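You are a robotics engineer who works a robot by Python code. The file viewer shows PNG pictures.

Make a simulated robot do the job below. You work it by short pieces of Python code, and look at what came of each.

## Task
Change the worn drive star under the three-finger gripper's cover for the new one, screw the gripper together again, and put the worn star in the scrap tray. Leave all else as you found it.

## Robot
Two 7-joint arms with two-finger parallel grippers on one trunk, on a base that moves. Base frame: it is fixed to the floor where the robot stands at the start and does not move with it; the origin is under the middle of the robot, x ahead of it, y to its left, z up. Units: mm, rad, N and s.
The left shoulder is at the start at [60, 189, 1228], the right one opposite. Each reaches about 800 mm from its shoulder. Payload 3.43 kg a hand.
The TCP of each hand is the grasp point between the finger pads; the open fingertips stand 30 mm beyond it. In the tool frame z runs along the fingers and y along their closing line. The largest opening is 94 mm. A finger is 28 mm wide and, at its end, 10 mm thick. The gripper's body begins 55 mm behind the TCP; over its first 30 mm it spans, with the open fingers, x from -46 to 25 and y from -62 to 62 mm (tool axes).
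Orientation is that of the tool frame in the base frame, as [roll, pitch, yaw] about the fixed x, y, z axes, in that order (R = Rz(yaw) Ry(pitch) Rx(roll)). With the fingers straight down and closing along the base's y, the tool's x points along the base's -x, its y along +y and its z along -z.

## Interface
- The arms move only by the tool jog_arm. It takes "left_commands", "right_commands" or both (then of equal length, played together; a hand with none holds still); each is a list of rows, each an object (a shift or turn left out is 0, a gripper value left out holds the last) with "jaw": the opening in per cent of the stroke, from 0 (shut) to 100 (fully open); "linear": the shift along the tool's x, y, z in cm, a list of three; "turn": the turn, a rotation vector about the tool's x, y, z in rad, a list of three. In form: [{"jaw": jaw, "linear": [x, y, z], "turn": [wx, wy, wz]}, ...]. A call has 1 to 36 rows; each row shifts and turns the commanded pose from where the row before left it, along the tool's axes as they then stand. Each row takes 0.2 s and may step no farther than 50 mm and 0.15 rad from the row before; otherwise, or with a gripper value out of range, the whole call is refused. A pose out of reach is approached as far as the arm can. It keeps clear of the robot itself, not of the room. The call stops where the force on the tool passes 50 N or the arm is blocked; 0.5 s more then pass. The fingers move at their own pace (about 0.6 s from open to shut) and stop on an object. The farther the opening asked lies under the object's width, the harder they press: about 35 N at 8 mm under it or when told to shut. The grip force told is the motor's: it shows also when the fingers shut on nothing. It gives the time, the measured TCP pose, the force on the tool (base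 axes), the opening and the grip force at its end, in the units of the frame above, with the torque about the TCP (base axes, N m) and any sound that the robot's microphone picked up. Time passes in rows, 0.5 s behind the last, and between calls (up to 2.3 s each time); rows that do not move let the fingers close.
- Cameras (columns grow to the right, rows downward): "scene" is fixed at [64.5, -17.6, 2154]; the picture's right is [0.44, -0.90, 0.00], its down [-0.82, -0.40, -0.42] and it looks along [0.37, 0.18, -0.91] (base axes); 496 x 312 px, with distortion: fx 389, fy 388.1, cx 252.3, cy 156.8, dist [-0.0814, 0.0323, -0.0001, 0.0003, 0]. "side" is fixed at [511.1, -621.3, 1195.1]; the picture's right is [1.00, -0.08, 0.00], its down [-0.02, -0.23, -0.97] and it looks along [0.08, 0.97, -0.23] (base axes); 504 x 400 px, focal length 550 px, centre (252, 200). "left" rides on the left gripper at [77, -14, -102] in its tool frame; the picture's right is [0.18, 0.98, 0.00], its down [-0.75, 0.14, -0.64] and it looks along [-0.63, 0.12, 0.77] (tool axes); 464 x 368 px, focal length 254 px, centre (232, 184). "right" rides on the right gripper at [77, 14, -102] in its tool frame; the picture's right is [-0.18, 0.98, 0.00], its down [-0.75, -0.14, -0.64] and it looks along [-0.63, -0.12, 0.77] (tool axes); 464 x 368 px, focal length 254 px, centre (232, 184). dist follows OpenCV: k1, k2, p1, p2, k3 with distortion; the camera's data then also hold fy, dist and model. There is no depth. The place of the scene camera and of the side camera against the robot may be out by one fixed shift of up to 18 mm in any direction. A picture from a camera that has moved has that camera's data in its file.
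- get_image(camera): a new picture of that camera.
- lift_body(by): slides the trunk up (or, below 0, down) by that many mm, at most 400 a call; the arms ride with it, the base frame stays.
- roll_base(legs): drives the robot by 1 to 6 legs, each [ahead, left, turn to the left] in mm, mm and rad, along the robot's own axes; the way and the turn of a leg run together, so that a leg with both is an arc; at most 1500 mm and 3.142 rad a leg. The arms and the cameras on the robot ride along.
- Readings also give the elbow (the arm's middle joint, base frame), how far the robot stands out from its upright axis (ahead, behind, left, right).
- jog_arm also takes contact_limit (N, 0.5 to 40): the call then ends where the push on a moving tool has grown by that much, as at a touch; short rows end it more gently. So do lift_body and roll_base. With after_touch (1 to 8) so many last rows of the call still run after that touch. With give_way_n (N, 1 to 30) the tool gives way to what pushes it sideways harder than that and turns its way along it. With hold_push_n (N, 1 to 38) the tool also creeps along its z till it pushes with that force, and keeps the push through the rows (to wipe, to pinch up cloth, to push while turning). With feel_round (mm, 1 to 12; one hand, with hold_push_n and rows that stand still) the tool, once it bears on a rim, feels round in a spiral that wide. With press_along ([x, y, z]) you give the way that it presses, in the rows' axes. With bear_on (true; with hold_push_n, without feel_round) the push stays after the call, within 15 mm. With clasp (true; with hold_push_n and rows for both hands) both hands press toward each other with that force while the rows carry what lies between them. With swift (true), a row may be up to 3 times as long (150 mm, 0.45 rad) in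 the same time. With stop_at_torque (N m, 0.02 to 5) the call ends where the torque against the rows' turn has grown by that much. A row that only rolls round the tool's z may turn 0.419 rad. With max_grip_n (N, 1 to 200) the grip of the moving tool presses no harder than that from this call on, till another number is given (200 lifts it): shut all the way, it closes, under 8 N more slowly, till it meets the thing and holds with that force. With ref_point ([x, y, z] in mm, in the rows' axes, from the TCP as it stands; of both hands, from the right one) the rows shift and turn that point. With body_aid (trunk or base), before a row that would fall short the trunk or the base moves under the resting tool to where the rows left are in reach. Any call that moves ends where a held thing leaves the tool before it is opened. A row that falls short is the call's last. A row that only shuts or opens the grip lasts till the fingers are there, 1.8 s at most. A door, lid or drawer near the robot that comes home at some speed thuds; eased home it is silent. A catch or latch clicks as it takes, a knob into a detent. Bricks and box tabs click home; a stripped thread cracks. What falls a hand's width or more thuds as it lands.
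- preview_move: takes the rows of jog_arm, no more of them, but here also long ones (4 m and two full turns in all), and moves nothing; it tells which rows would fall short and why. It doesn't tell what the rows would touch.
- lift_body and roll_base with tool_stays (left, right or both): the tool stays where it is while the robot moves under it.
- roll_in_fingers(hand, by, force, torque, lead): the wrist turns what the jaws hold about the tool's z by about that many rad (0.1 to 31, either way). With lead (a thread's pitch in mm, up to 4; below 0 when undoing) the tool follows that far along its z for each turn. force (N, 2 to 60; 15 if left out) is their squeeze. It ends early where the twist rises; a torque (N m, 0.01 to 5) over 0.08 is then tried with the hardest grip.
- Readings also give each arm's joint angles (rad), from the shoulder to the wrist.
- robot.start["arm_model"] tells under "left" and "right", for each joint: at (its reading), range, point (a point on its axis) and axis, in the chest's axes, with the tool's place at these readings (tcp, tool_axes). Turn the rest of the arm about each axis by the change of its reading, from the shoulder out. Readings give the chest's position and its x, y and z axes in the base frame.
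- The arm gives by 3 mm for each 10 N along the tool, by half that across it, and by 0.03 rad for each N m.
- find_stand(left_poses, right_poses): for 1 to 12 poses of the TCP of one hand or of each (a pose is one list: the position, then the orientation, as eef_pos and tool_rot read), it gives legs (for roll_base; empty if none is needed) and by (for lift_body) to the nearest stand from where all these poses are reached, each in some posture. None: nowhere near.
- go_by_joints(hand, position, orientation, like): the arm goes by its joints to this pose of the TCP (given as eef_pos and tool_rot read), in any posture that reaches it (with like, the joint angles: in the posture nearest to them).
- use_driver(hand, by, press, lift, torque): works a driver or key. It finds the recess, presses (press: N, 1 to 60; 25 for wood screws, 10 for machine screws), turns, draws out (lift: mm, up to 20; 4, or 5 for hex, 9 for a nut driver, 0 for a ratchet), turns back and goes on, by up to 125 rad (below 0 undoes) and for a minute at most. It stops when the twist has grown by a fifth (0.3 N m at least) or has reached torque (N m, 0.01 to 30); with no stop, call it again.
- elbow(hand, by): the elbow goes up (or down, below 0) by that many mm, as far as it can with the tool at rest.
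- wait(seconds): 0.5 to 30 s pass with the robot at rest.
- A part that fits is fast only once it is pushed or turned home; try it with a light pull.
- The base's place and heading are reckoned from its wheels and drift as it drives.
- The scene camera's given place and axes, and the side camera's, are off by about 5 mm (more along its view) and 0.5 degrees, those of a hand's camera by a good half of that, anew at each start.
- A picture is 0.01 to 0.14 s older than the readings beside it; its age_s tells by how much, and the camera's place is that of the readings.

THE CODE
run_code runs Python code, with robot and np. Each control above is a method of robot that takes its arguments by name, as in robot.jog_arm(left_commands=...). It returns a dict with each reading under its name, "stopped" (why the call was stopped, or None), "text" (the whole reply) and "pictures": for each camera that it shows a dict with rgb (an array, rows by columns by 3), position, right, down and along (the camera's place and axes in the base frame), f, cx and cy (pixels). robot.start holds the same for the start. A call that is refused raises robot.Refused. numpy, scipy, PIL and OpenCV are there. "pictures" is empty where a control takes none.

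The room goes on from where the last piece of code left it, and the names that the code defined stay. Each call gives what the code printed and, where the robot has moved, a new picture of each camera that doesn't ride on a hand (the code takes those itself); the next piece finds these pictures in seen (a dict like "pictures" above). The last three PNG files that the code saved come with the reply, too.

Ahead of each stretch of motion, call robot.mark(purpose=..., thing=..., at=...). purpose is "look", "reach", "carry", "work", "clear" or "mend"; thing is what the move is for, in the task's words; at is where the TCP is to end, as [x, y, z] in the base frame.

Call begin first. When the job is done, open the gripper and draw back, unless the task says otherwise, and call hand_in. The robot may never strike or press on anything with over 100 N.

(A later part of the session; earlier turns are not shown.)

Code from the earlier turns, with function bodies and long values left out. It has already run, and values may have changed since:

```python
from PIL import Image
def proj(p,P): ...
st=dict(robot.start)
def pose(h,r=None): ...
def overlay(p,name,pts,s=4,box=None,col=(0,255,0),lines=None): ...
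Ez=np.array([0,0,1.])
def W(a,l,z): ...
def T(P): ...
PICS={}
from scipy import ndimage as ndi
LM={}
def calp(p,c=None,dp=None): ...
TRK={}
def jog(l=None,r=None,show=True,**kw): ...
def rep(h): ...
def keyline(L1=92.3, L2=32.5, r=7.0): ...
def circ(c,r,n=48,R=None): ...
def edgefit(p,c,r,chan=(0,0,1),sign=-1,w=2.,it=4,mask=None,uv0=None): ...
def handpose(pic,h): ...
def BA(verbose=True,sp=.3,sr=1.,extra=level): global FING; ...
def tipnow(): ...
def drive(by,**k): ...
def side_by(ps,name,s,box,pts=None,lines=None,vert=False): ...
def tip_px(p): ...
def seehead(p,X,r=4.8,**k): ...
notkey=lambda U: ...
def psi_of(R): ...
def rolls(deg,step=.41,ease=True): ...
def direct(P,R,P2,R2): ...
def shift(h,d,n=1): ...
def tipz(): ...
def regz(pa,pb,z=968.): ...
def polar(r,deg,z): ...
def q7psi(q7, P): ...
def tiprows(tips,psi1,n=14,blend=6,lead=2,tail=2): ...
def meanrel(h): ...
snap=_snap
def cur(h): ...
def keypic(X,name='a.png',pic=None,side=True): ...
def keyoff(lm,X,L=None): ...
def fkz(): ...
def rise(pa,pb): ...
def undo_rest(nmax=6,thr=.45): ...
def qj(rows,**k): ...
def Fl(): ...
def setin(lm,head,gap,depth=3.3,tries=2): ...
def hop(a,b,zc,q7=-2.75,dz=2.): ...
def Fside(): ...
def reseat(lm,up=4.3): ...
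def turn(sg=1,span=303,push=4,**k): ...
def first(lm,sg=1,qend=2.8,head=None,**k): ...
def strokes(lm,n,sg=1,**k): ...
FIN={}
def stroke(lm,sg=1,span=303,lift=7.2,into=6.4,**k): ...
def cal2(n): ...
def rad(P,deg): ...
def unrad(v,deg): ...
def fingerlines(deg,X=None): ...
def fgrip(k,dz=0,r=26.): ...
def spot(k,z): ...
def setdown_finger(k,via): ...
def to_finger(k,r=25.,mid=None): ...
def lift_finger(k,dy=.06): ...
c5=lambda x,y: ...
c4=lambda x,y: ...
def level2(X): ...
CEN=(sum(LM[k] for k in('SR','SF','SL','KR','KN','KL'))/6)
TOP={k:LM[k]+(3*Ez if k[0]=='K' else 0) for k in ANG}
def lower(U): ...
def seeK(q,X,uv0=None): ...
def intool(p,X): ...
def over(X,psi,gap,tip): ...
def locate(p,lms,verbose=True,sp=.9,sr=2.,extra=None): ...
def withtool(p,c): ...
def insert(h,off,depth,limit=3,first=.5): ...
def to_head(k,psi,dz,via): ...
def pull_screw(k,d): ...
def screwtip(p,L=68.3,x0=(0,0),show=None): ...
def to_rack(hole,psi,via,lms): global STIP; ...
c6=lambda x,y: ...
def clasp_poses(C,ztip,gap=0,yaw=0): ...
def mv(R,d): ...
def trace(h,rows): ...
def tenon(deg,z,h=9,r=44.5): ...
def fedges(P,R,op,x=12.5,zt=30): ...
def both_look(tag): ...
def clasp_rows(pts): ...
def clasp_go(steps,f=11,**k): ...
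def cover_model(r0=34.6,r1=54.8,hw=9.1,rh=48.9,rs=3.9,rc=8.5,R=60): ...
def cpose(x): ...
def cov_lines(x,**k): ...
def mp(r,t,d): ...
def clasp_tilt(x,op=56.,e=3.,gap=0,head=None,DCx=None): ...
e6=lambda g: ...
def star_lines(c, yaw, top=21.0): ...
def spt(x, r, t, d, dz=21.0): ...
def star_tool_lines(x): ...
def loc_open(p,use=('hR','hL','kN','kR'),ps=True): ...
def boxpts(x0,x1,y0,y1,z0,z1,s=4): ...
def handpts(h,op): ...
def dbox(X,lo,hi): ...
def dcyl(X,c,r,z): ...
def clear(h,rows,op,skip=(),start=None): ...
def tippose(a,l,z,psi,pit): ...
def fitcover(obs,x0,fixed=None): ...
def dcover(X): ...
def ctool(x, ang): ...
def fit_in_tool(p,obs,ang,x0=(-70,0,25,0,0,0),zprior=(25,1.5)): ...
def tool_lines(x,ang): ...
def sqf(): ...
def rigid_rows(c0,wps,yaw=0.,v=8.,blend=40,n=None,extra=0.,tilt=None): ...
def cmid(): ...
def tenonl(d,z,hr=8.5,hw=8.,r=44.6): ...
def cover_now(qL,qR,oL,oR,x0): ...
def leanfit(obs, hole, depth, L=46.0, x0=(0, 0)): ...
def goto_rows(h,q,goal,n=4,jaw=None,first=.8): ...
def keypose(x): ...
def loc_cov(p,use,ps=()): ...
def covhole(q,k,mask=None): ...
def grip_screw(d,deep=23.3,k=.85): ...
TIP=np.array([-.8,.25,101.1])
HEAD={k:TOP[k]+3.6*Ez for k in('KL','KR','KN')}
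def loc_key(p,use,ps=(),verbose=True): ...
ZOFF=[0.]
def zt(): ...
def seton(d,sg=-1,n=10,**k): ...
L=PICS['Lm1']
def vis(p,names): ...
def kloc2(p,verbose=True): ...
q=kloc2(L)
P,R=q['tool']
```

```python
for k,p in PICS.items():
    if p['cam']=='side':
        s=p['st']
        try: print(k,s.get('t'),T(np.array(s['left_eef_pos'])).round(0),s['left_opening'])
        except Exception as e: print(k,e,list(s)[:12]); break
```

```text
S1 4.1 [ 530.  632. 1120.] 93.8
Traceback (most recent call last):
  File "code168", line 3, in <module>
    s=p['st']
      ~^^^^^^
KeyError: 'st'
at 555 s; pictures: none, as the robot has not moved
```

```python
for k,p in PICS.items():
    if p.get('cam')=='side' and 'st' in p:
        s=p['st']
        print(k,s.get('t'),T(np.array(s['left_eef_pos'])).round(0),s['left_opening'])
```

```text
S1 4.1 [ 530.  632. 1120.] 93.8
S2 8.2 [ 539.  271. 1132.] 93.8
S3 18.6 [ 621.   87. 1144.] 24.4
S4 26.3 [ 485.  150. 1121.] 4.1
S5 82.5 [ 484.  148. 1099.] 4.1
Sx 426.6 [ 493.  440. 1149.] 4.1
St1 435.1 [ 456.    7. 1002.] 4.1
Sc0 442.6 [507. 257. 994.] 66.0
Sc2 445.5 [ 509.  248. 1022.] 66.2
Sc3 449.3 [571. -10. 902.] 66.0
Sw0 454.1 [ 509.  184. 1022.] 29.9
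Sw2 460.9 [ 506.  189. 1037.] 15.1
Sp0 477.2 [609. 166. 896.] 0.0
Sp1 480.0 [610. 110. 896.] 0.0
Sp2 485.2 [622.  56. 897.] 15.9
Sp5 490.8 [621.  55. 906.] 44.7
Sp8 500.6 [ 545.  245. 1015.] 45.0
Sp10 503.7 [545. 244. 992.] 45.0
Sk0 510.0 [ 456.    9. 1000.] 20.0
Sx0 520.1 [ 523.  408. 1111.] 4.2
Sx1 523.2 [ 523.  408. 1111.] 4.2
Sx2 526.7 [ 523.  408. 1111.] 4.2
Sx3 532.1 [ 523.  409. 1111.] 4.2
Sx5 533.8 [ 523.  410. 1111.] 4.2
Sx6 536.2 [ 525.  409. 1111.] 4.2
Sx7 539.8 [ 524.  407. 1109.] 4.2
Sx8 544.2 [ 524.  408. 1109.] 4.2
Sx10 547.2 [ 524.  409. 1110.] 4.2
at 555 s; pictures: none, as the robot has not moved
```

```python
snap('side','Sm1',n=10)
ims=[]
for k in('S4','Sx','St1','Sx10','Sm1'):
    p=PICS[k]; q=calp(p); P,R=pose('left',p['st']); u,v=proj(q,P+R@TIP)[0].astype(int)
    box=(u-16,v-76,u+16,v+12)
    a=overlay(q,None,[P+R@np.array([0,0,30.]),P+R@TIP,P+R@np.array([30,0,8.8])],10,box)
    ims.append(a); print(k,T(P).round(1),psi_of(R))
Image.fromarray(np.hstack(ims)).save('a.png')
```

```text
S4 [ 485.2  150.4 1121.4] -44.82206739478488
Sx [ 493.2  439.7 1149.2] 99.57391429748634
St1 [ 456.4    7.3 1001.5] -90.08573321011993
Sx10 [ 523.7  408.8 1109.5] 44.56996596492732
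Sm1 [ 532.4  227.4 1076.1] 85.88022299385968
at 555 s; pictures: a.png
```

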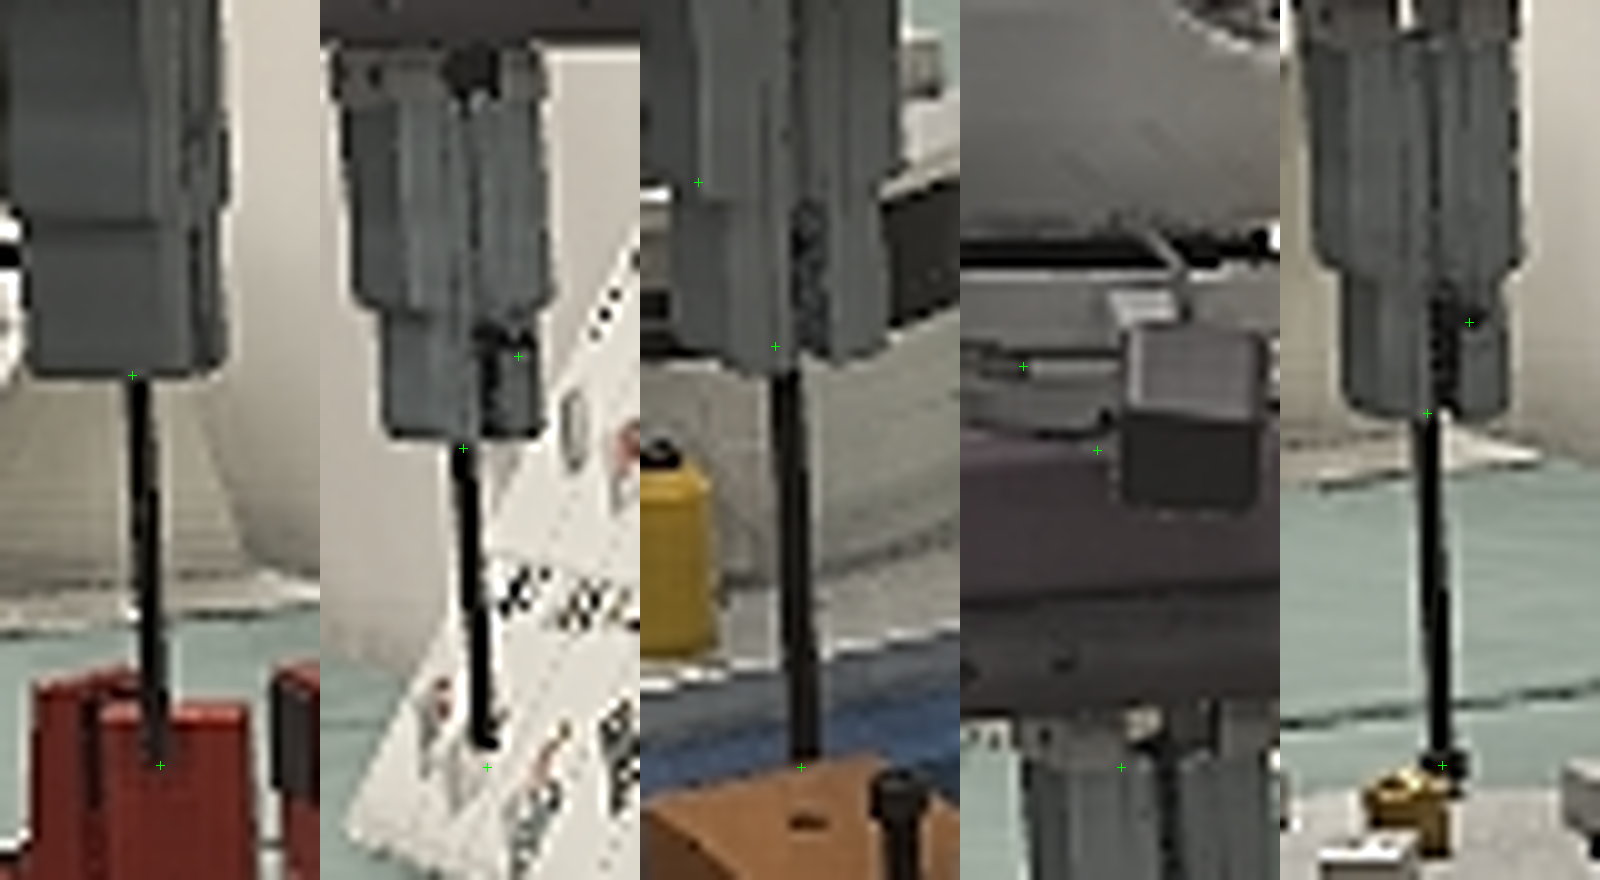

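```python
R=TRK['left']['cmd'][1]
rows=[{'linear':(R.T@W(.05,0,0)).tolist(),'turn':[0,0,.14]}]+[{'turn':[0,0,.14]}]*7
r=qj(rows,hold_push_n=6,ref_point=TIP.tolist(),stop_at_torque=.25)
print('  slow: F',Fl().round(1),'side',Fside().round(1),'Mz',T(st['left_wrist_torque'])[2],'z %.1f'%zt(),tipz().round(1),'q7',st['left_joint angles'][6],r['stopped'] or '',r.get('sound',''))
L=keypic(HEAD['KL'],pic='Lm2'); q=kloc2(L); P,R=q['tool']
print('tip-axis',T(P+R@TIP-HEAD['KL']).round(2))
```

```text
slow: F [-1.4 -0.9  5.1] side [-1.1 -0.5] Mz -0.01 z 975.6 [973.6 974.3 975.1] q7 0.623  
locate [-0.96 -1.09 -0.14  3.13 -3.71  8.49] res {'p2': 0.6, 'p4': 0.1, 'hF': 0.8, 'hL': 0.3, 'hub': 0.1}
tip-axis [-0.31 -0.56 -2.81]
at 557 s; pictures: scene, side, a.png
```

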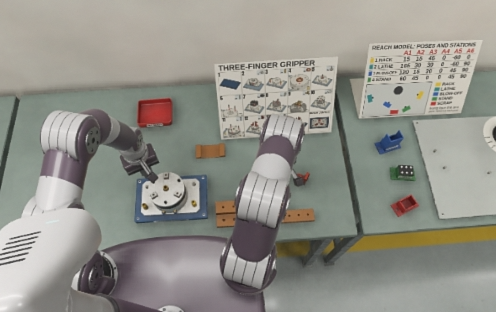

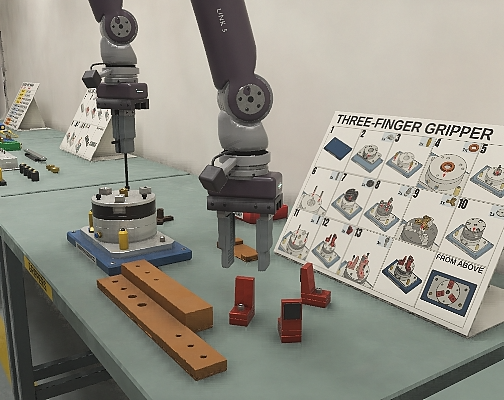

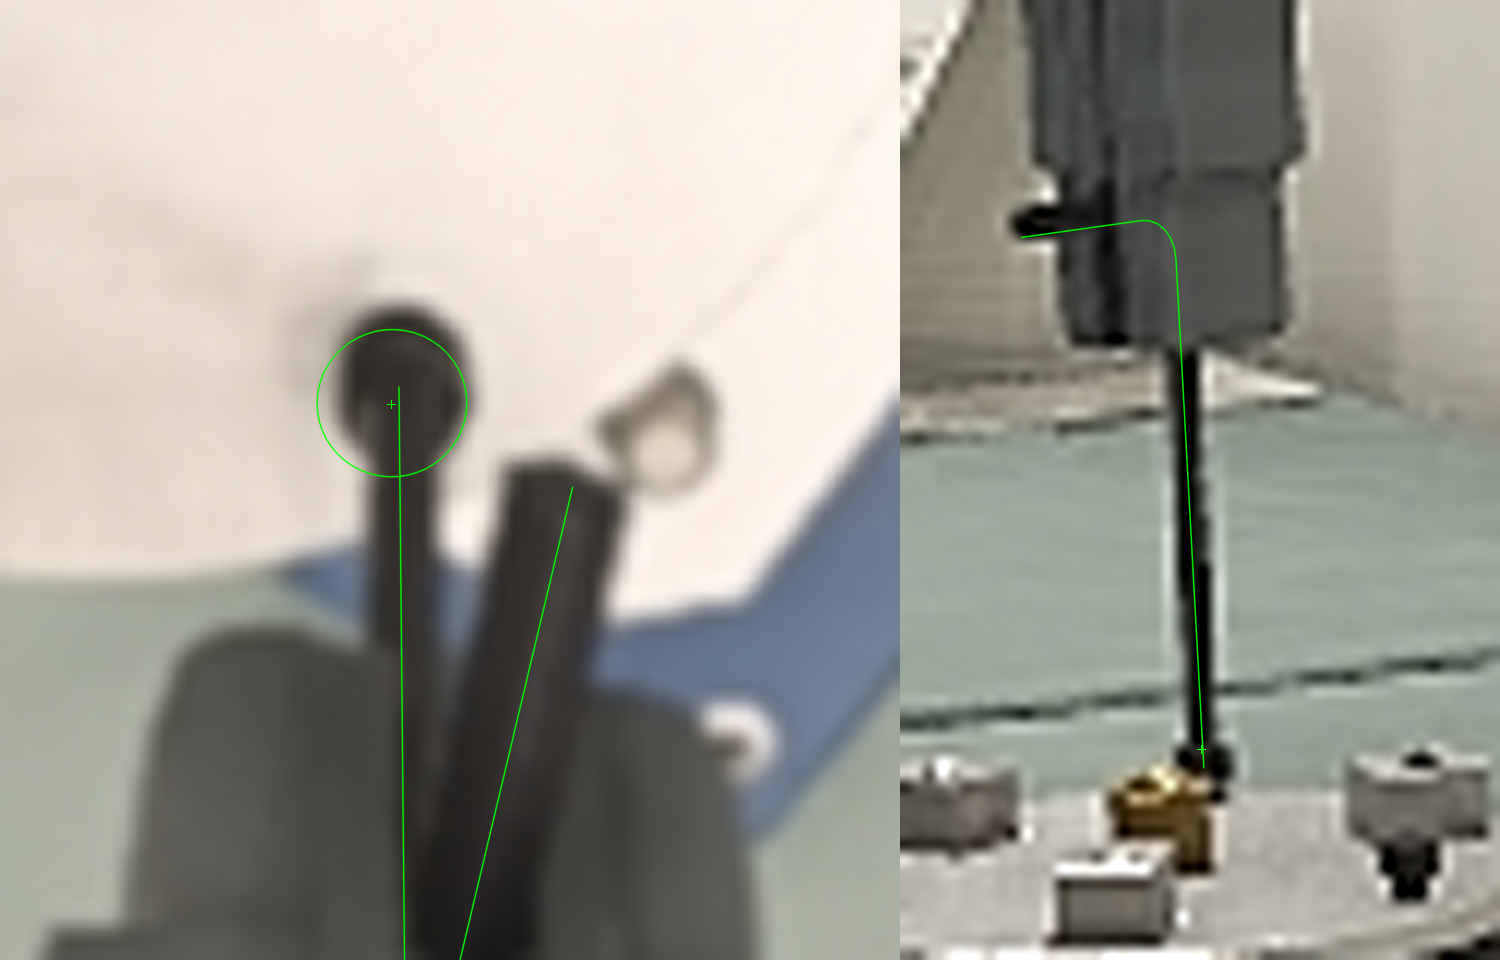

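```python
def status(k,name=None,show=False):
    L=snap('left',name,n=4); q=kloc2(L,False); P,R=q['tool']; d=T(P+R@TIP-TOP[k]); print('   located tip-TOP',d.round(2)); return L,d
ok=turn(-1,np.degrees(st['left_joint angles'][6]+2.75),stop_at_torque=.25)
La,d=status('KL','Lm3')
FIN.pop('KL',None)
if ok:
    ok=stroke('KL',-1,stop_at_torque=.25)
    Lb,d=status('KL','Lm4'); print('rise',rise(La,Lb))
keypic(HEAD['KL']);
```

```text
| end: F [0.2 1.4 2.4] side [0.  1.5] Mz 0.0 z [972.4 972.6 973.2] mean 972.50 tip [532.  228.3] q7 -2.742 t 559.6  
   located tip-TOP [ 0.28 -0.26 -0.66]
  in: F [-0.9  0.4  1. ] side [-0.6  0.2] z [974.8 974.2 974.4]  | end: F [-1.3  0.4  4.8] side [-1.   0.4] Mz -0.01 z [970.5 970.3 971.2] mean 970.39 tip [531.8 227.6] q7 -2.752 t 566.9  
   located tip-TOP [-0.58 -0.85 -2.63]
rise -1.9637107970800116
at 567 s; pictures: scene, side, a.png
```

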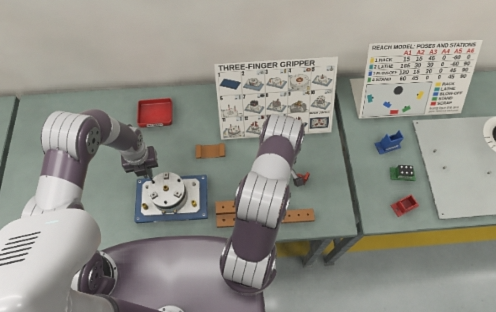

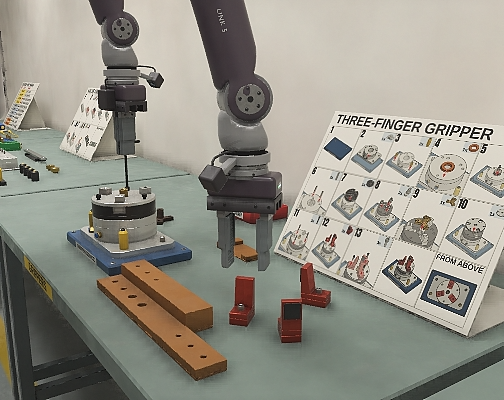

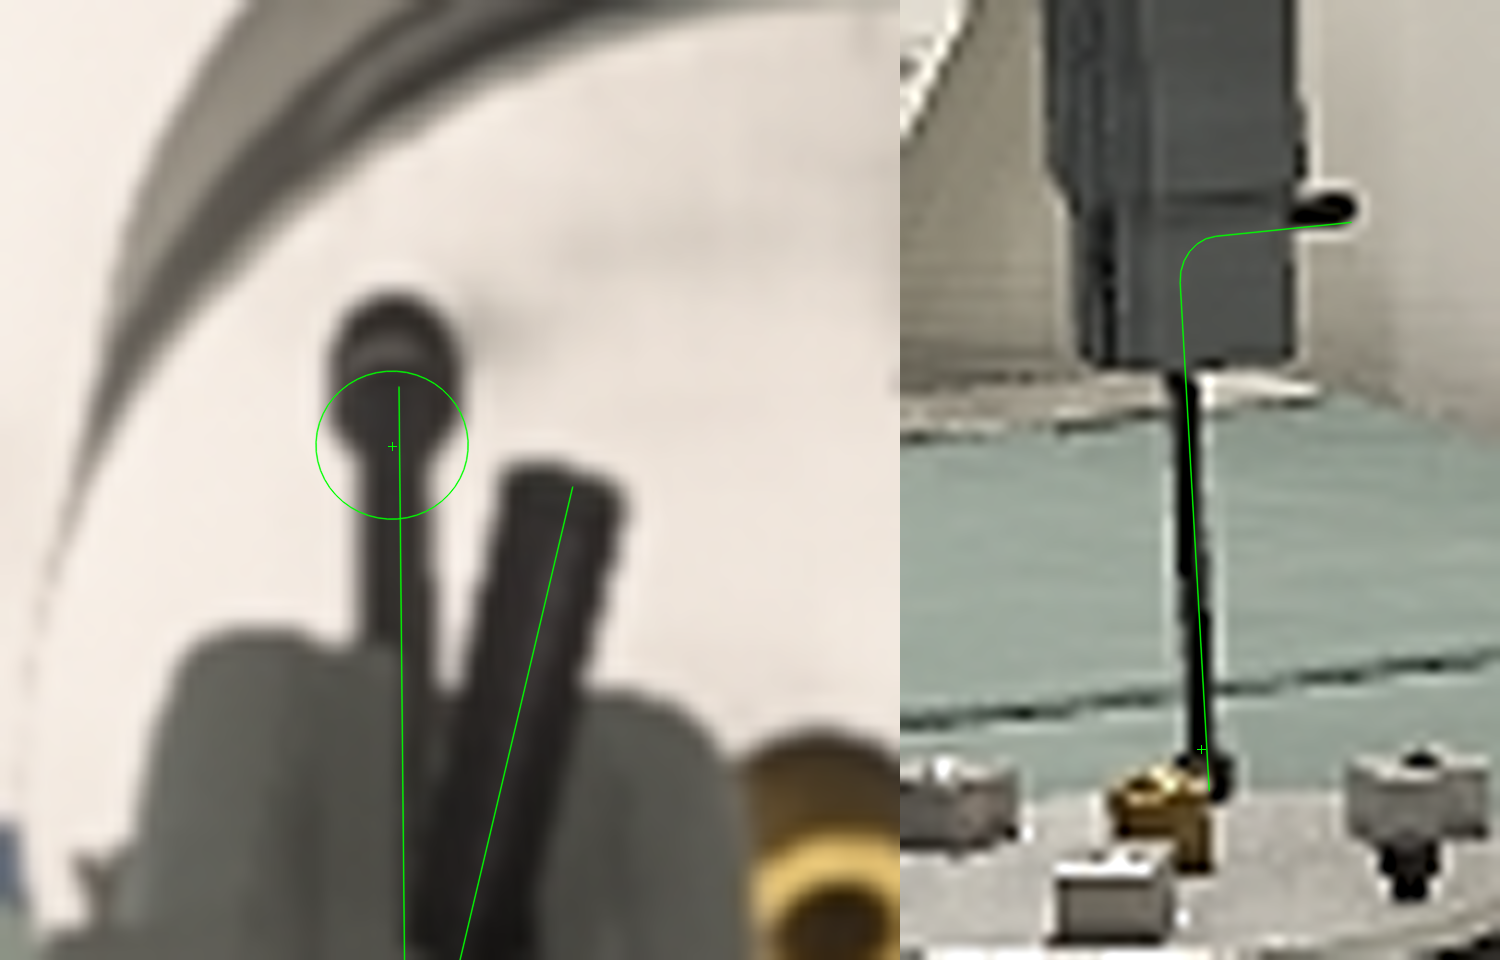

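```python
def turn(sg=1,span=303,push=4,step=.41,fast=0,**k):
    rows=rolls(sg*span,step)
    if fast: 
        a=np.radians(span); f=np.radians(fast); w=[.22]
        while sum(w)+.41<f: w.append(.41)
        w.append((.41+step)/2); n=int(np.ceil((a-sum(w))/step)); w+=[(a-sum(w))/n]*n
        rows=[{'turn':[0,0,float(-sg*x)]} for x in w][:36]
    r=qj(rows,ref_point=TIP.tolist(),hold_push_n=push,**k)
    z=tipz(); print(' | end: F',Fl().round(1),'side',Fside().round(1),'Mz',T(st['left_wrist_torque'])[2],'z',z.round(1),'mean %.2f'%z[:2].mean(),'tip',T(tipnow())[:2].round(1),'q7',st['left_joint angles'][6],'op',st['left_opening'],'t',r['t'],r['stopped'] or '',r.get('sound',''))
    return not r['stopped']
ok=stroke('KL',-1,into=6.9,stop_at_torque=.1)
Lc,d=status('KL','Lm5'); print('rise',rise(Lb,Lc))
if ok:
    ok=stroke('KL',-1,into=6.9,stop_at_torque=.1,step=.2,fast=150)
    Ld,d=status('KL','Lm6'); print('rise',rise(Lc,Ld))
keypic(TOP['KL']);
```

```text
in: F [-1.9  1.4 14. ] side [-1.2  1.6] z [973.6 973.3 974.3]  MISSED
  seen tip-head [ 0.93 -0.04 -0.7 ] dr -0.15
  reseat: F [-0.2  2.2  5.2] z [970.8 970.5 971. ]
 | end: F [2.1 1.6 1.9] side [2.1 1.3] Mz -0.01 z [970.5 970.5 970.9] mean 970.48 tip [530.9 228. ] q7 -2.733 op 4.2 t 575.6  
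   located tip-TOP [-1.02 -0.69 -3.55]
rise -0.7107337815433539
  in: F [0.8 1.7 0.9] side [0.5 1.6] z [969.5 970.  970.5]  | end: F [0.9 1.9 2.4] side [1.3 1.2] Mz -0.01 z [969.  968.7 969.5] mean 968.87 tip [530.9 229.2] q7 -2.735 op 4.2 t 584.3  
   located tip-TOP [ 0.47  0.3  -3.62]
rise -0.8782967657775771
at 584 s; pictures: scene, side, a.png
```

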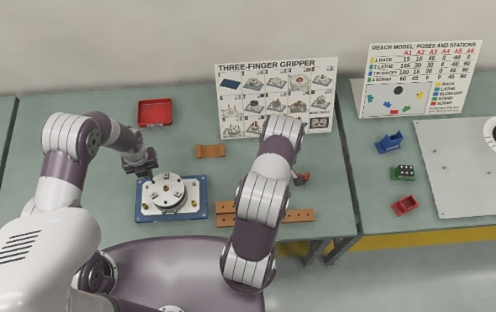

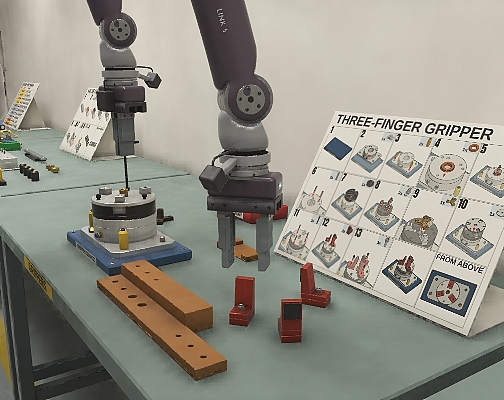

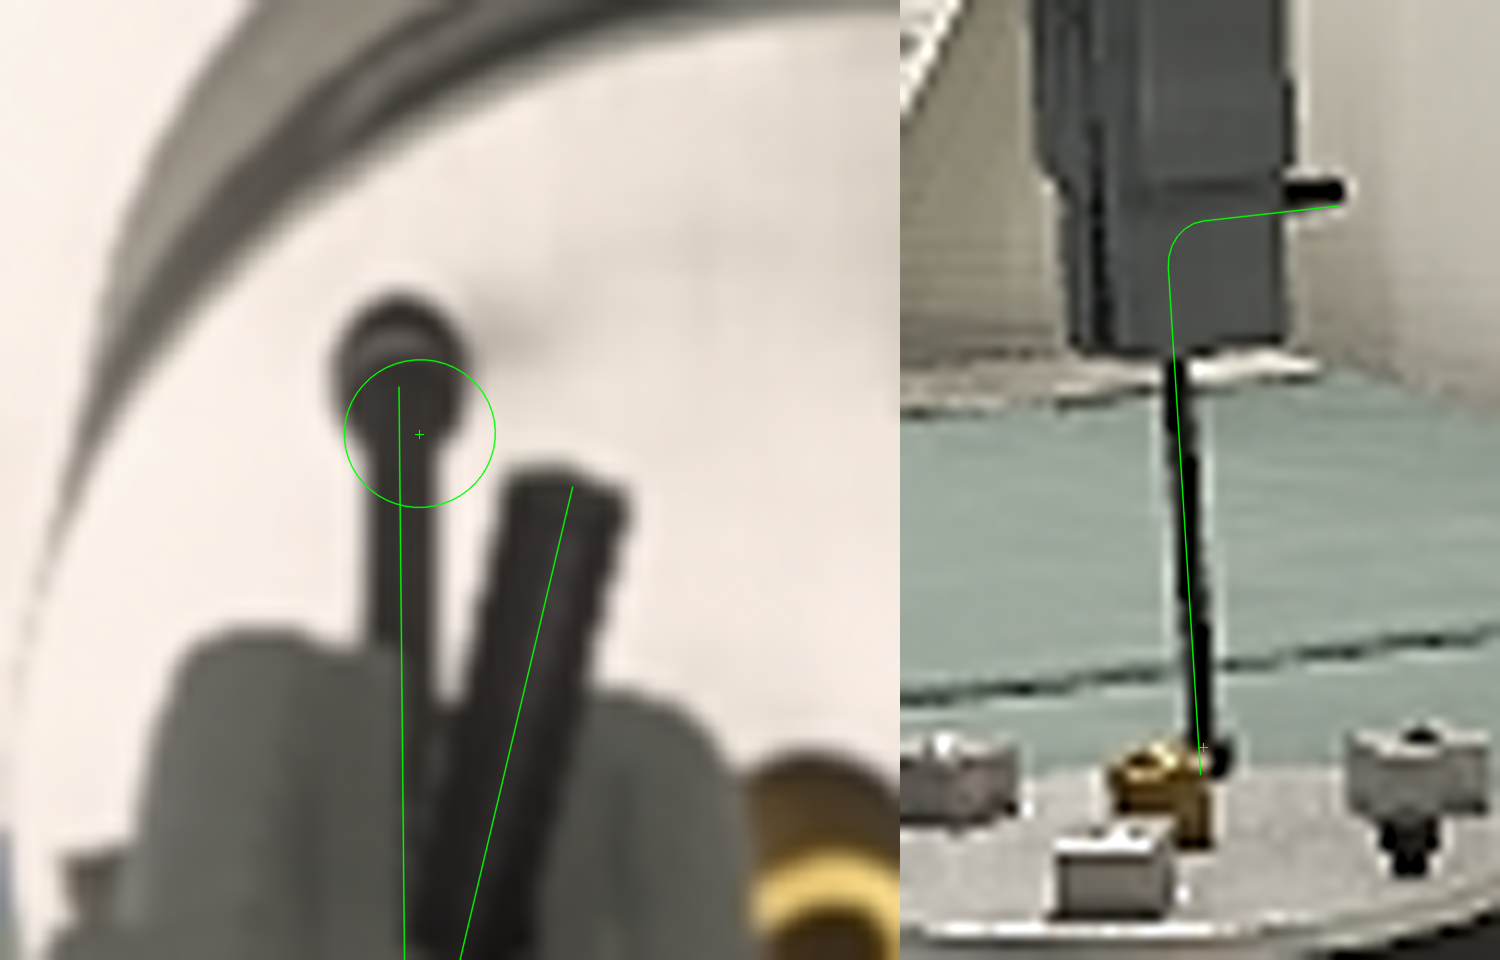

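```python
ok=stroke('KL',-1,into=6.6,stop_at_torque=.1,step=.16)
Le,d=status('KL','Lm7'); print('rise',rise(Ld,Le) if ok else '')
print(robot.get_image(camera='left').keys())
keypic(TOP['KL']);
```

```text
in: F [0.8 0.2 2.1] side [0.2 0.7] z [969.3 968.4 969.5]  | end: F [ 0.6 -1.2 -0.3] side [ 0.  -0.8] Mz -0.03 z [968.2 968.6 969.4] mean 968.41 tip [531.3 228.9] q7 -2.616 op 4.2 t 595.9 stopped in row 34 (left hand): the torque grew by the amount asked; the commanded pose is now the measured one 
   located tip-TOP [-0.4  -0.22 -5.38]
rise 
dict_keys(['stopped', 'text', 'taken', 'pictures'])
at 596 s; pictures: scene, side, a.png
```

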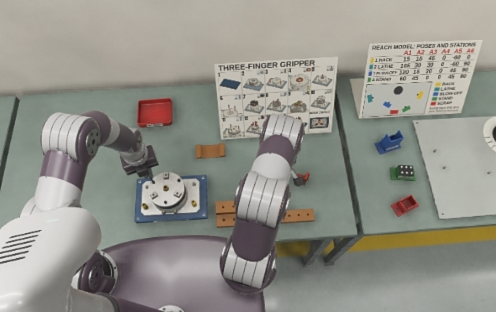

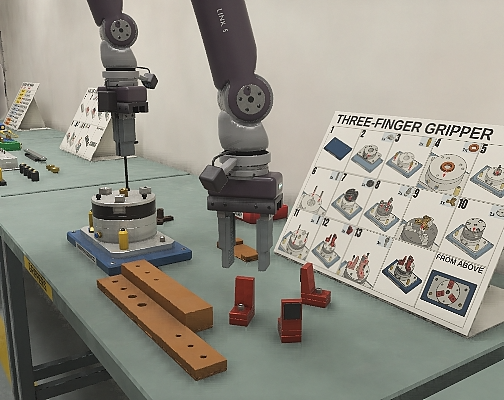

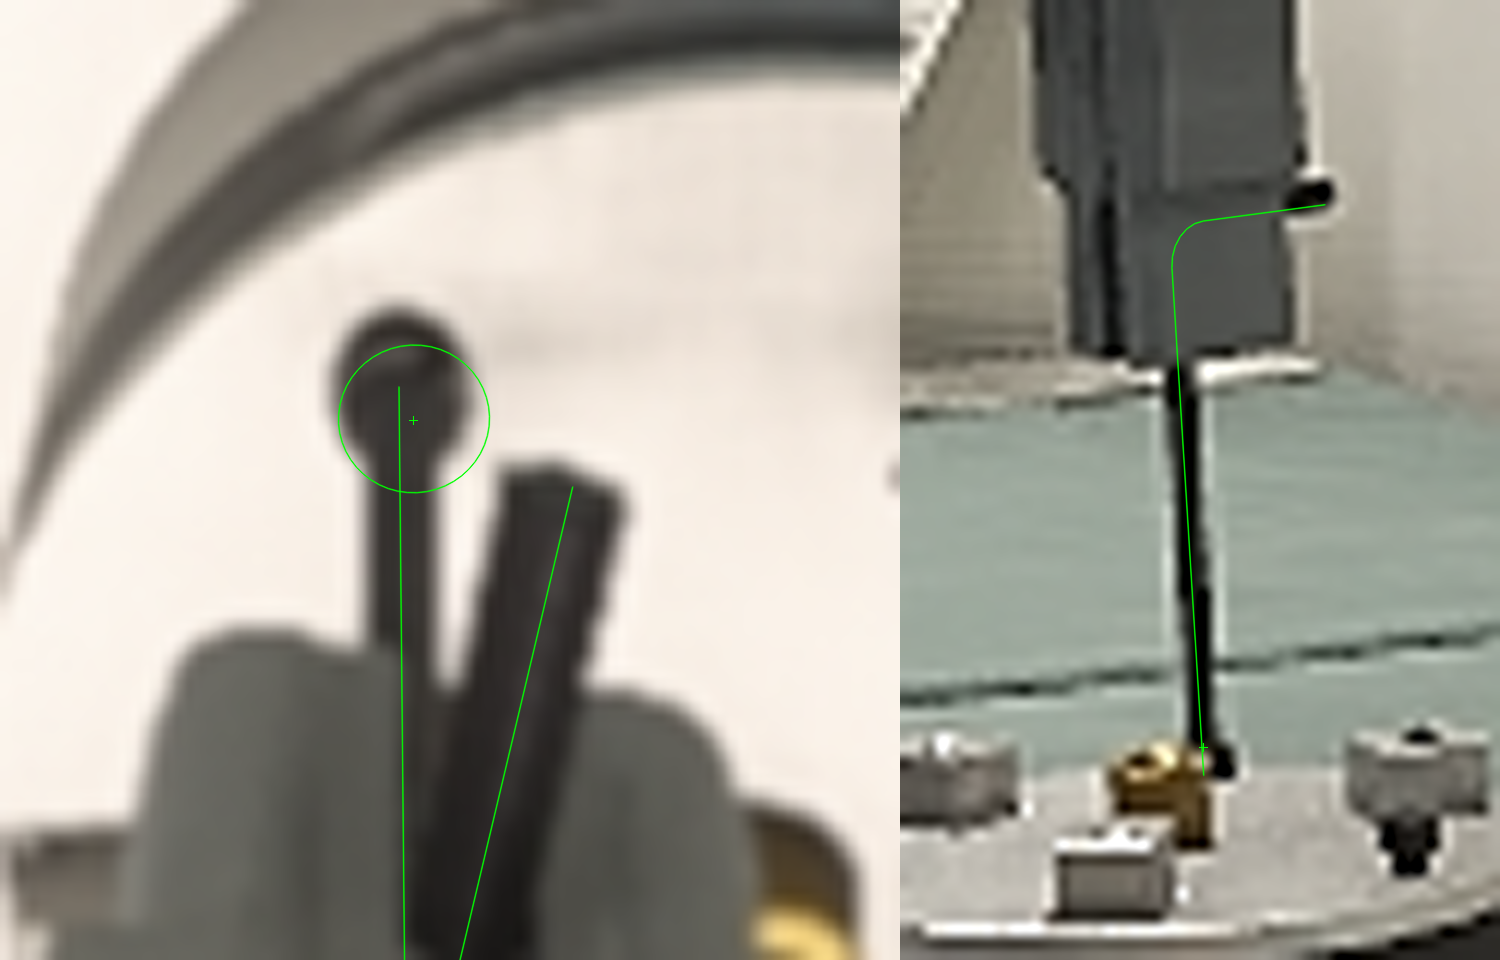

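```python
def snug(n=6,step=.04,tq=.3):
    q0=st['left_joint angles'][6]
    r=qj([{'turn':[0,0,step]}]*n,ref_point=TIP.tolist(),hold_push_n=4,stop_at_torque=tq)
    print('  snug: F',Fl().round(1),'M',T(st['left_wrist_torque']),'q7',q0,'->',st['left_joint angles'][6],'op',st['left_opening'],'gf',st['left_finger_force'],'t',r['t'],r['stopped'] or '',r.get('sound',''))
    return r
r=snug(); print(r['text'])
keypic(TOP['KL'],pic='Lm8');
```

```text
snug: F [ 0.2 -1.4  1.9] M [-0.02  0.02  0.12] q7 -2.616 -> -2.85 op 4.2 gf 35.4 t 597.6  
t: 597.6
left_eef_pos: [349.8, 462.4, 1069.3]
left_tool_rot: [3.138, 0.0, 0.585]
left_contact_force: [0.9, -1.1, 1.9]
left_wrist_torque: [-0.03, 0.01, 0.12]
left_opening: 4.2
left_finger_force: 35.4
left_joint angles: [-0.246, 0.417, 0.644, 1.728, 0.016, 0.349, -2.85]
left_elbow: [227.7, 426.5, 1518.5]
right_eef_pos: [563.2, 101.0, 964.2]
right_tool_rot: [-3.139, 0.005, -1.919]
right_contact_force: [-0.3, 0.2, 0.8]
right_wrist_torque: [0.03, -0.02, 0.01]
right_opening: 41.8
right_finger_force: 0.0
right_joint angles: [0.36, 0.637, 0.916, 1.312, 0.005, 0.269, -1.059]
right_elbow: [455.5, 80.8, 1420.7]
left joints allow a turn about the tool's z of: [0.175, -5.76]
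trunk travel left (down, up): [-897.0, 93.0]
robot x, y, heading: [55.7, 174.8, 0.526]
stands out: [501.0, 255.0, 267.0, 376.0]
chest position: [60.8, 174.3, 1324.4]
chest axes: [[0.8652, 0.5014, -0.0017], [-0.5014, 0.8652, 0.0009], [0.0019, 0.0001, 1.0]]
at 598 s; pictures: scene, side, a.png
```

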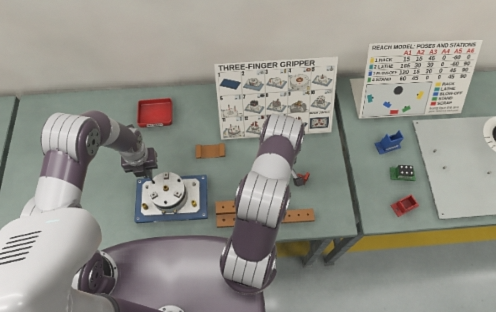

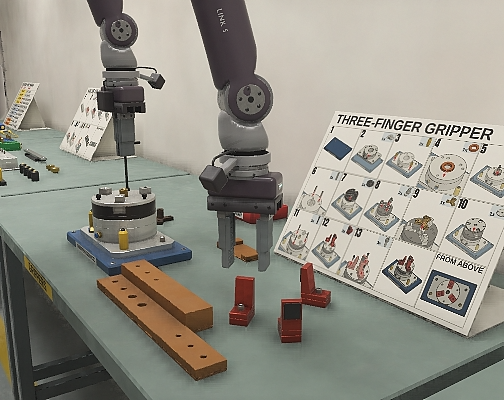

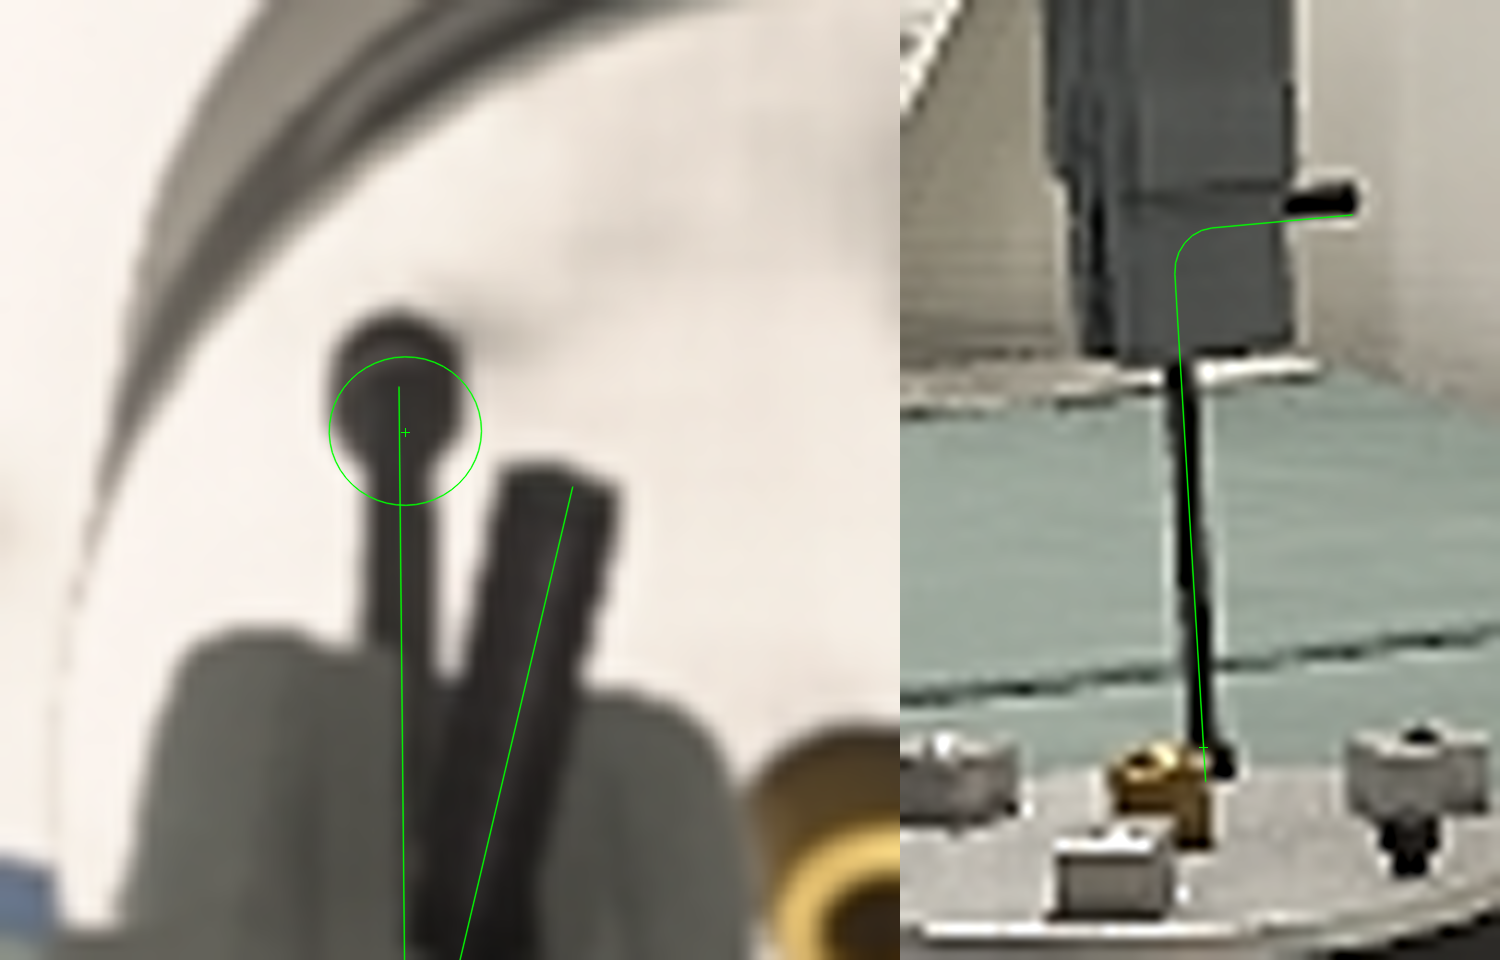

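```python
R=TRK['left']['cmd'][1]
rows=[{'linear':[0,0,-.05],'turn':[0,0,-.035]},{'linear':[0,0,-.36]},{'linear':[0,0,-.36]}]+rolls(122-2)+[{'linear':[0,0,.23]}]*3
r=qj(rows,ref_point=TIP.tolist()); print('in: F',Fl().round(1),'side',Fside().round(1),'z',tipz().round(1),'q7',st['left_joint angles'][6])
if Fl()[2]<7.5:
    r=snug(n=16,step=.07,tq=.3)
    print(r['stopped'])
keypic(TOP['KL'],pic='Lm9');
```

```text
in: F [-0.1 -0.2  1.4] side [0.  0.2] z [969.6 969.4 970.7] q7 -0.717
  snug: F [ 1.1 -0.3  0.1] M [-0.01 -0.03 -0.02] q7 -0.717 -> -1.37 op 4.2 gf 35.1 t 603.8 stopped in row 11 (left hand): the torque grew by the amount asked; the commanded pose is now the measured one 
stopped in row 11 (left hand): the torque grew by the amount asked; the commanded pose is now the measured one
at 604 s; pictures: scene, side, a.png
```

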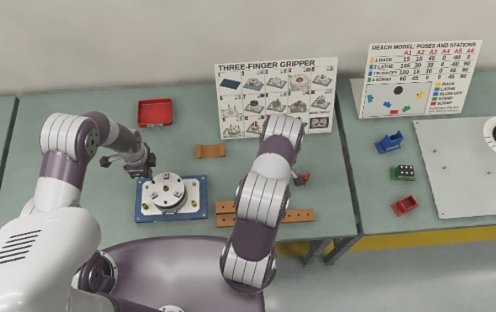

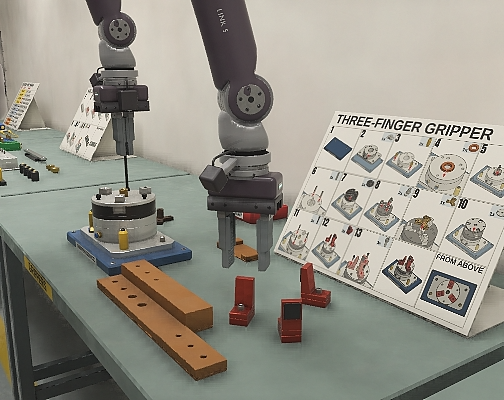

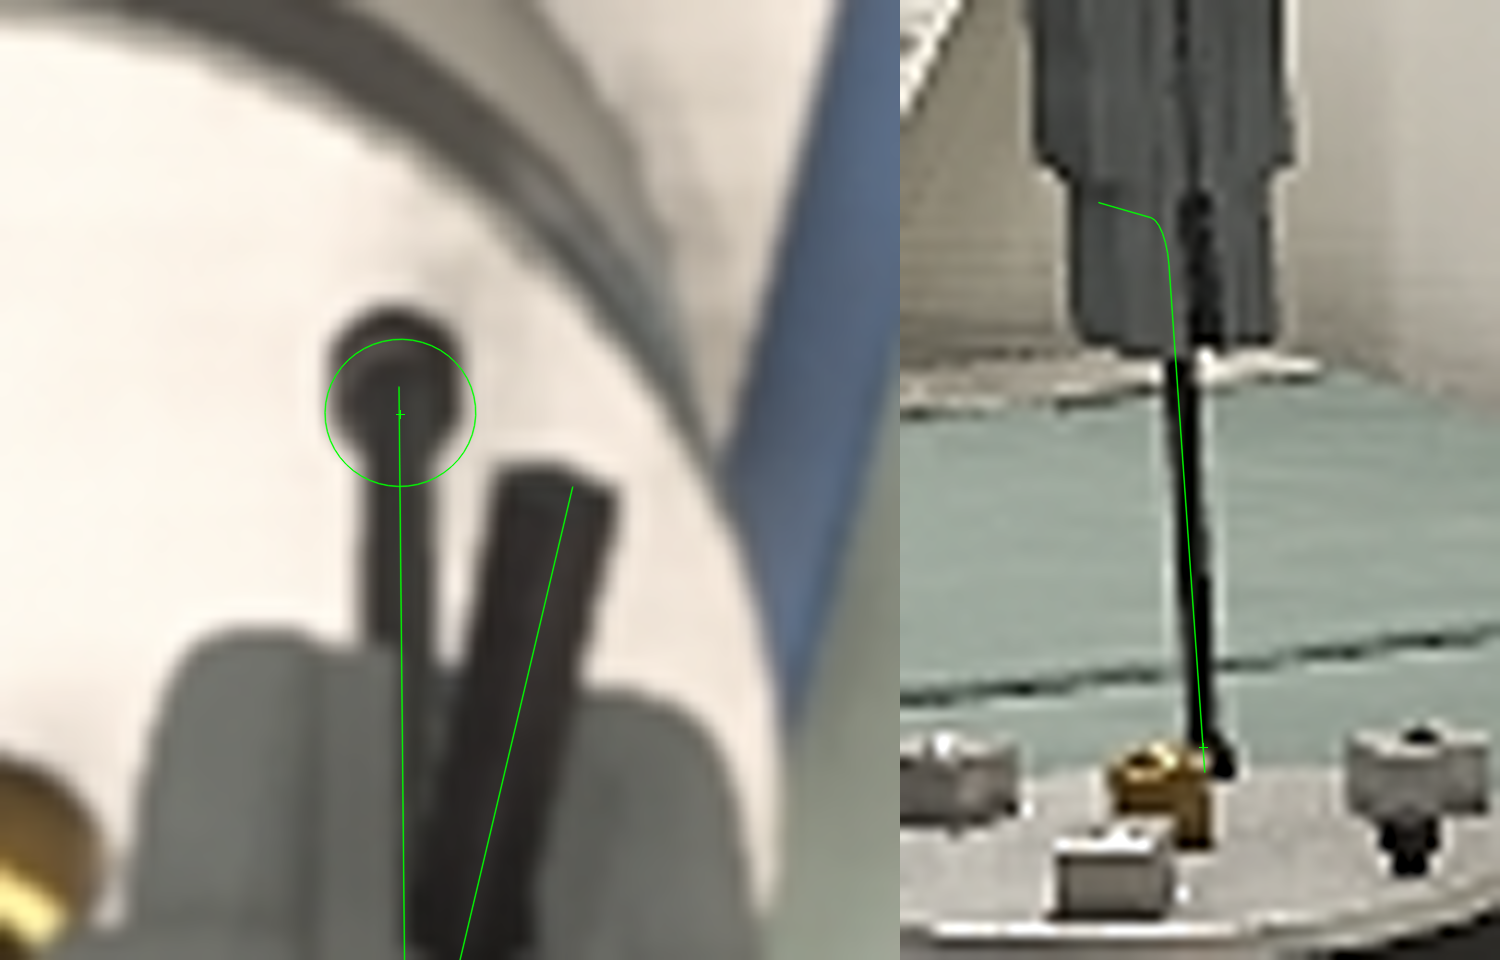

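```python
TIP=np.array([-.8,.15,101.1])
HEAD['KR']=TOP['KR']+3.3*Ez; HEAD['KN']=TOP['KN']+3.5*Ez
rows=hop('KL','KR',989,q7=2.85,dz=6.3)
print(trace('left',rows).round(0)[:,2]-101)
robot.mark(purpose='reach',thing='key to the cover screw (right one)',at=(HEAD['KR']+101*Ez).tolist())
r=jog(rows,None,swift=True)
def aimpic(k,pic):
    L=snap('left',pic); q=kloc2(L); P,R=q['tool']; d=T(P+R@TIP-HEAD[k]); print('tip-axis',d.round(2),'read',T(tipnow()-HEAD[k]).round(2),tipz().round(1))
    a=overlay(q,None,[HEAD[k]],12,(200,65,275,145),lines=[P+(TIP+keyline())@R.T,circ(HEAD[k],5),circ(HEAD[k]-6*Ez,5)])
    S=snap('side'); u,v=proj(calp(S),HEAD[k])[0].astype(int)
    b=overlay(calp(S),None,[HEAD[k],P+R@TIP],12,(u-25,v-62,u+25,v+18))
    Image.fromarray(np.hstack([a,b])).save('a.png'); return d
d=aimpic('KR','Ln0')
```

```text
[973. 979. 987. 989. 989. 989. 989. 989. 989. 989. 989. 989. 989. 989. 989. 988. 983. 980.]
t 607.7 stopped: None {}
  left [ 533.49  141.66 1079.64] tilt [-3.  7.] psi 136.9 | -cmd [ 0.9 -0.3 -0.8] | F [ 0.2  0.2 -0.2] M [-0.    0.04  0.  ] op 4.2 gf 34.8 q [-0.478, 0.471, 0.588, 1.625, -0.007, 0.461, 2.862]
locate [ 1.97  0.62 -1.13 -0.35  1.86 -0.9 ] res {'p1': 0.1, 'p3': 0.2, 'hF': 0.2}
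tip-axis [ 0.66 -1.29  2.12] read [1.48 0.02 1.45] [979.1 978.5 980.1]
at 608 s; pictures: scene, side, a.png
```

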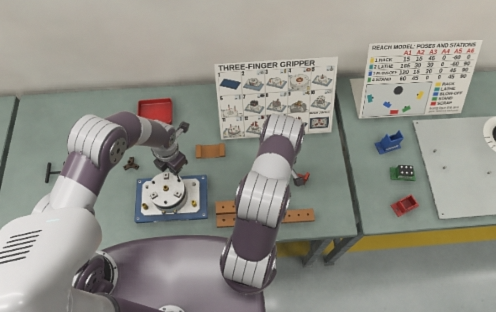

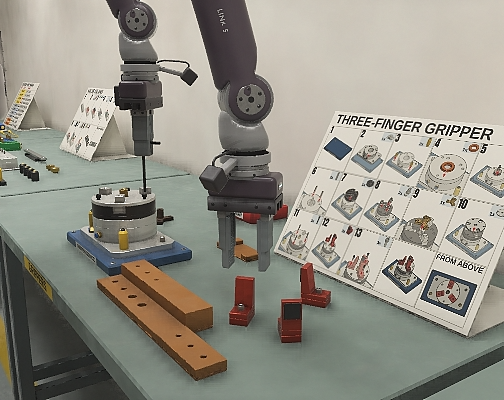

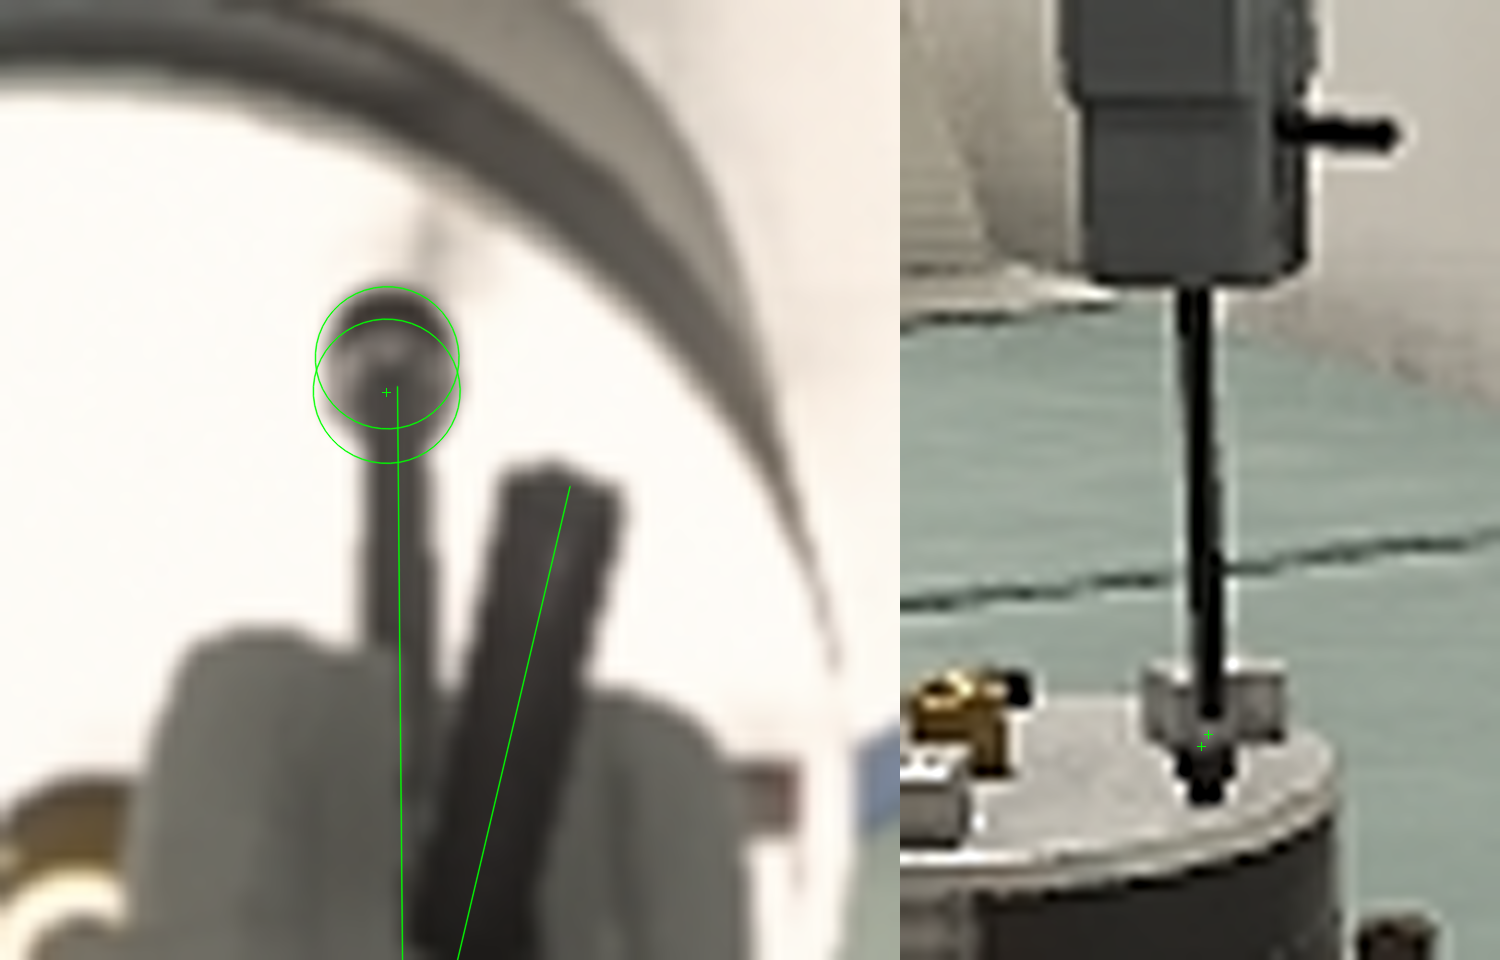

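```python
TIP=np.array([-.1,.05,98.7])
def seton(d,sg=-1,n=9,step=.12,**k):
    qj(shift('left',W(-.85*d[0],-.85*d[1],-.4*d[2]))+shift('left',W(0,0,-.6*d[2]-1.2),2))
    print('  on: F',Fl().round(1),'side',Fside().round(1),'z %.1f'%zt())
    r=qj([{'turn':[0,0,-sg*step]}]*n,hold_push_n=6,ref_point=TIP.tolist(),**k)
    print('  slow: F',Fl().round(1),'side',Fside().round(1),'Mz',T(st['left_wrist_torque'])[2],'z %.1f'%zt(),tipz().round(1),'q7',st['left_joint angles'][6],r['stopped'] or '',r.get('sound',''))
ZOFF[0]=HEAD['KR'][2]+4.6-tipz()[:2].mean(); print(ZOFF)
robot.mark(purpose='work',thing='tighten cover screw (right one) with the key',at=(TOP['KR']+96*Ez).tolist())
seton(np.array([.9,-1.5,4.6]),stop_at_torque=.2)
d=aimpic('KR','Ln1')
```

```text
[np.float64(0.4752904742388182)]
  on: F [ 0.1 -0.8  3.2] side [-0.1 -0.1] z 977.6
  slow: F [-0.5  0.1  6.7] side [-0.4  0.2] Mz 0.03 z 977.6 [977.5 976.7 977.4] q7 1.806  
locate [ 1.63  0.16 -0.29  0.02 -0.54 -0.18] res {'hR': 0.0}
tip-axis [-0.25 -1.43 -0.86] read [ 1.52 -1.08 -0.39] [977.5 976.7 977.4]
at 611 s; pictures: scene, side, a.png
```

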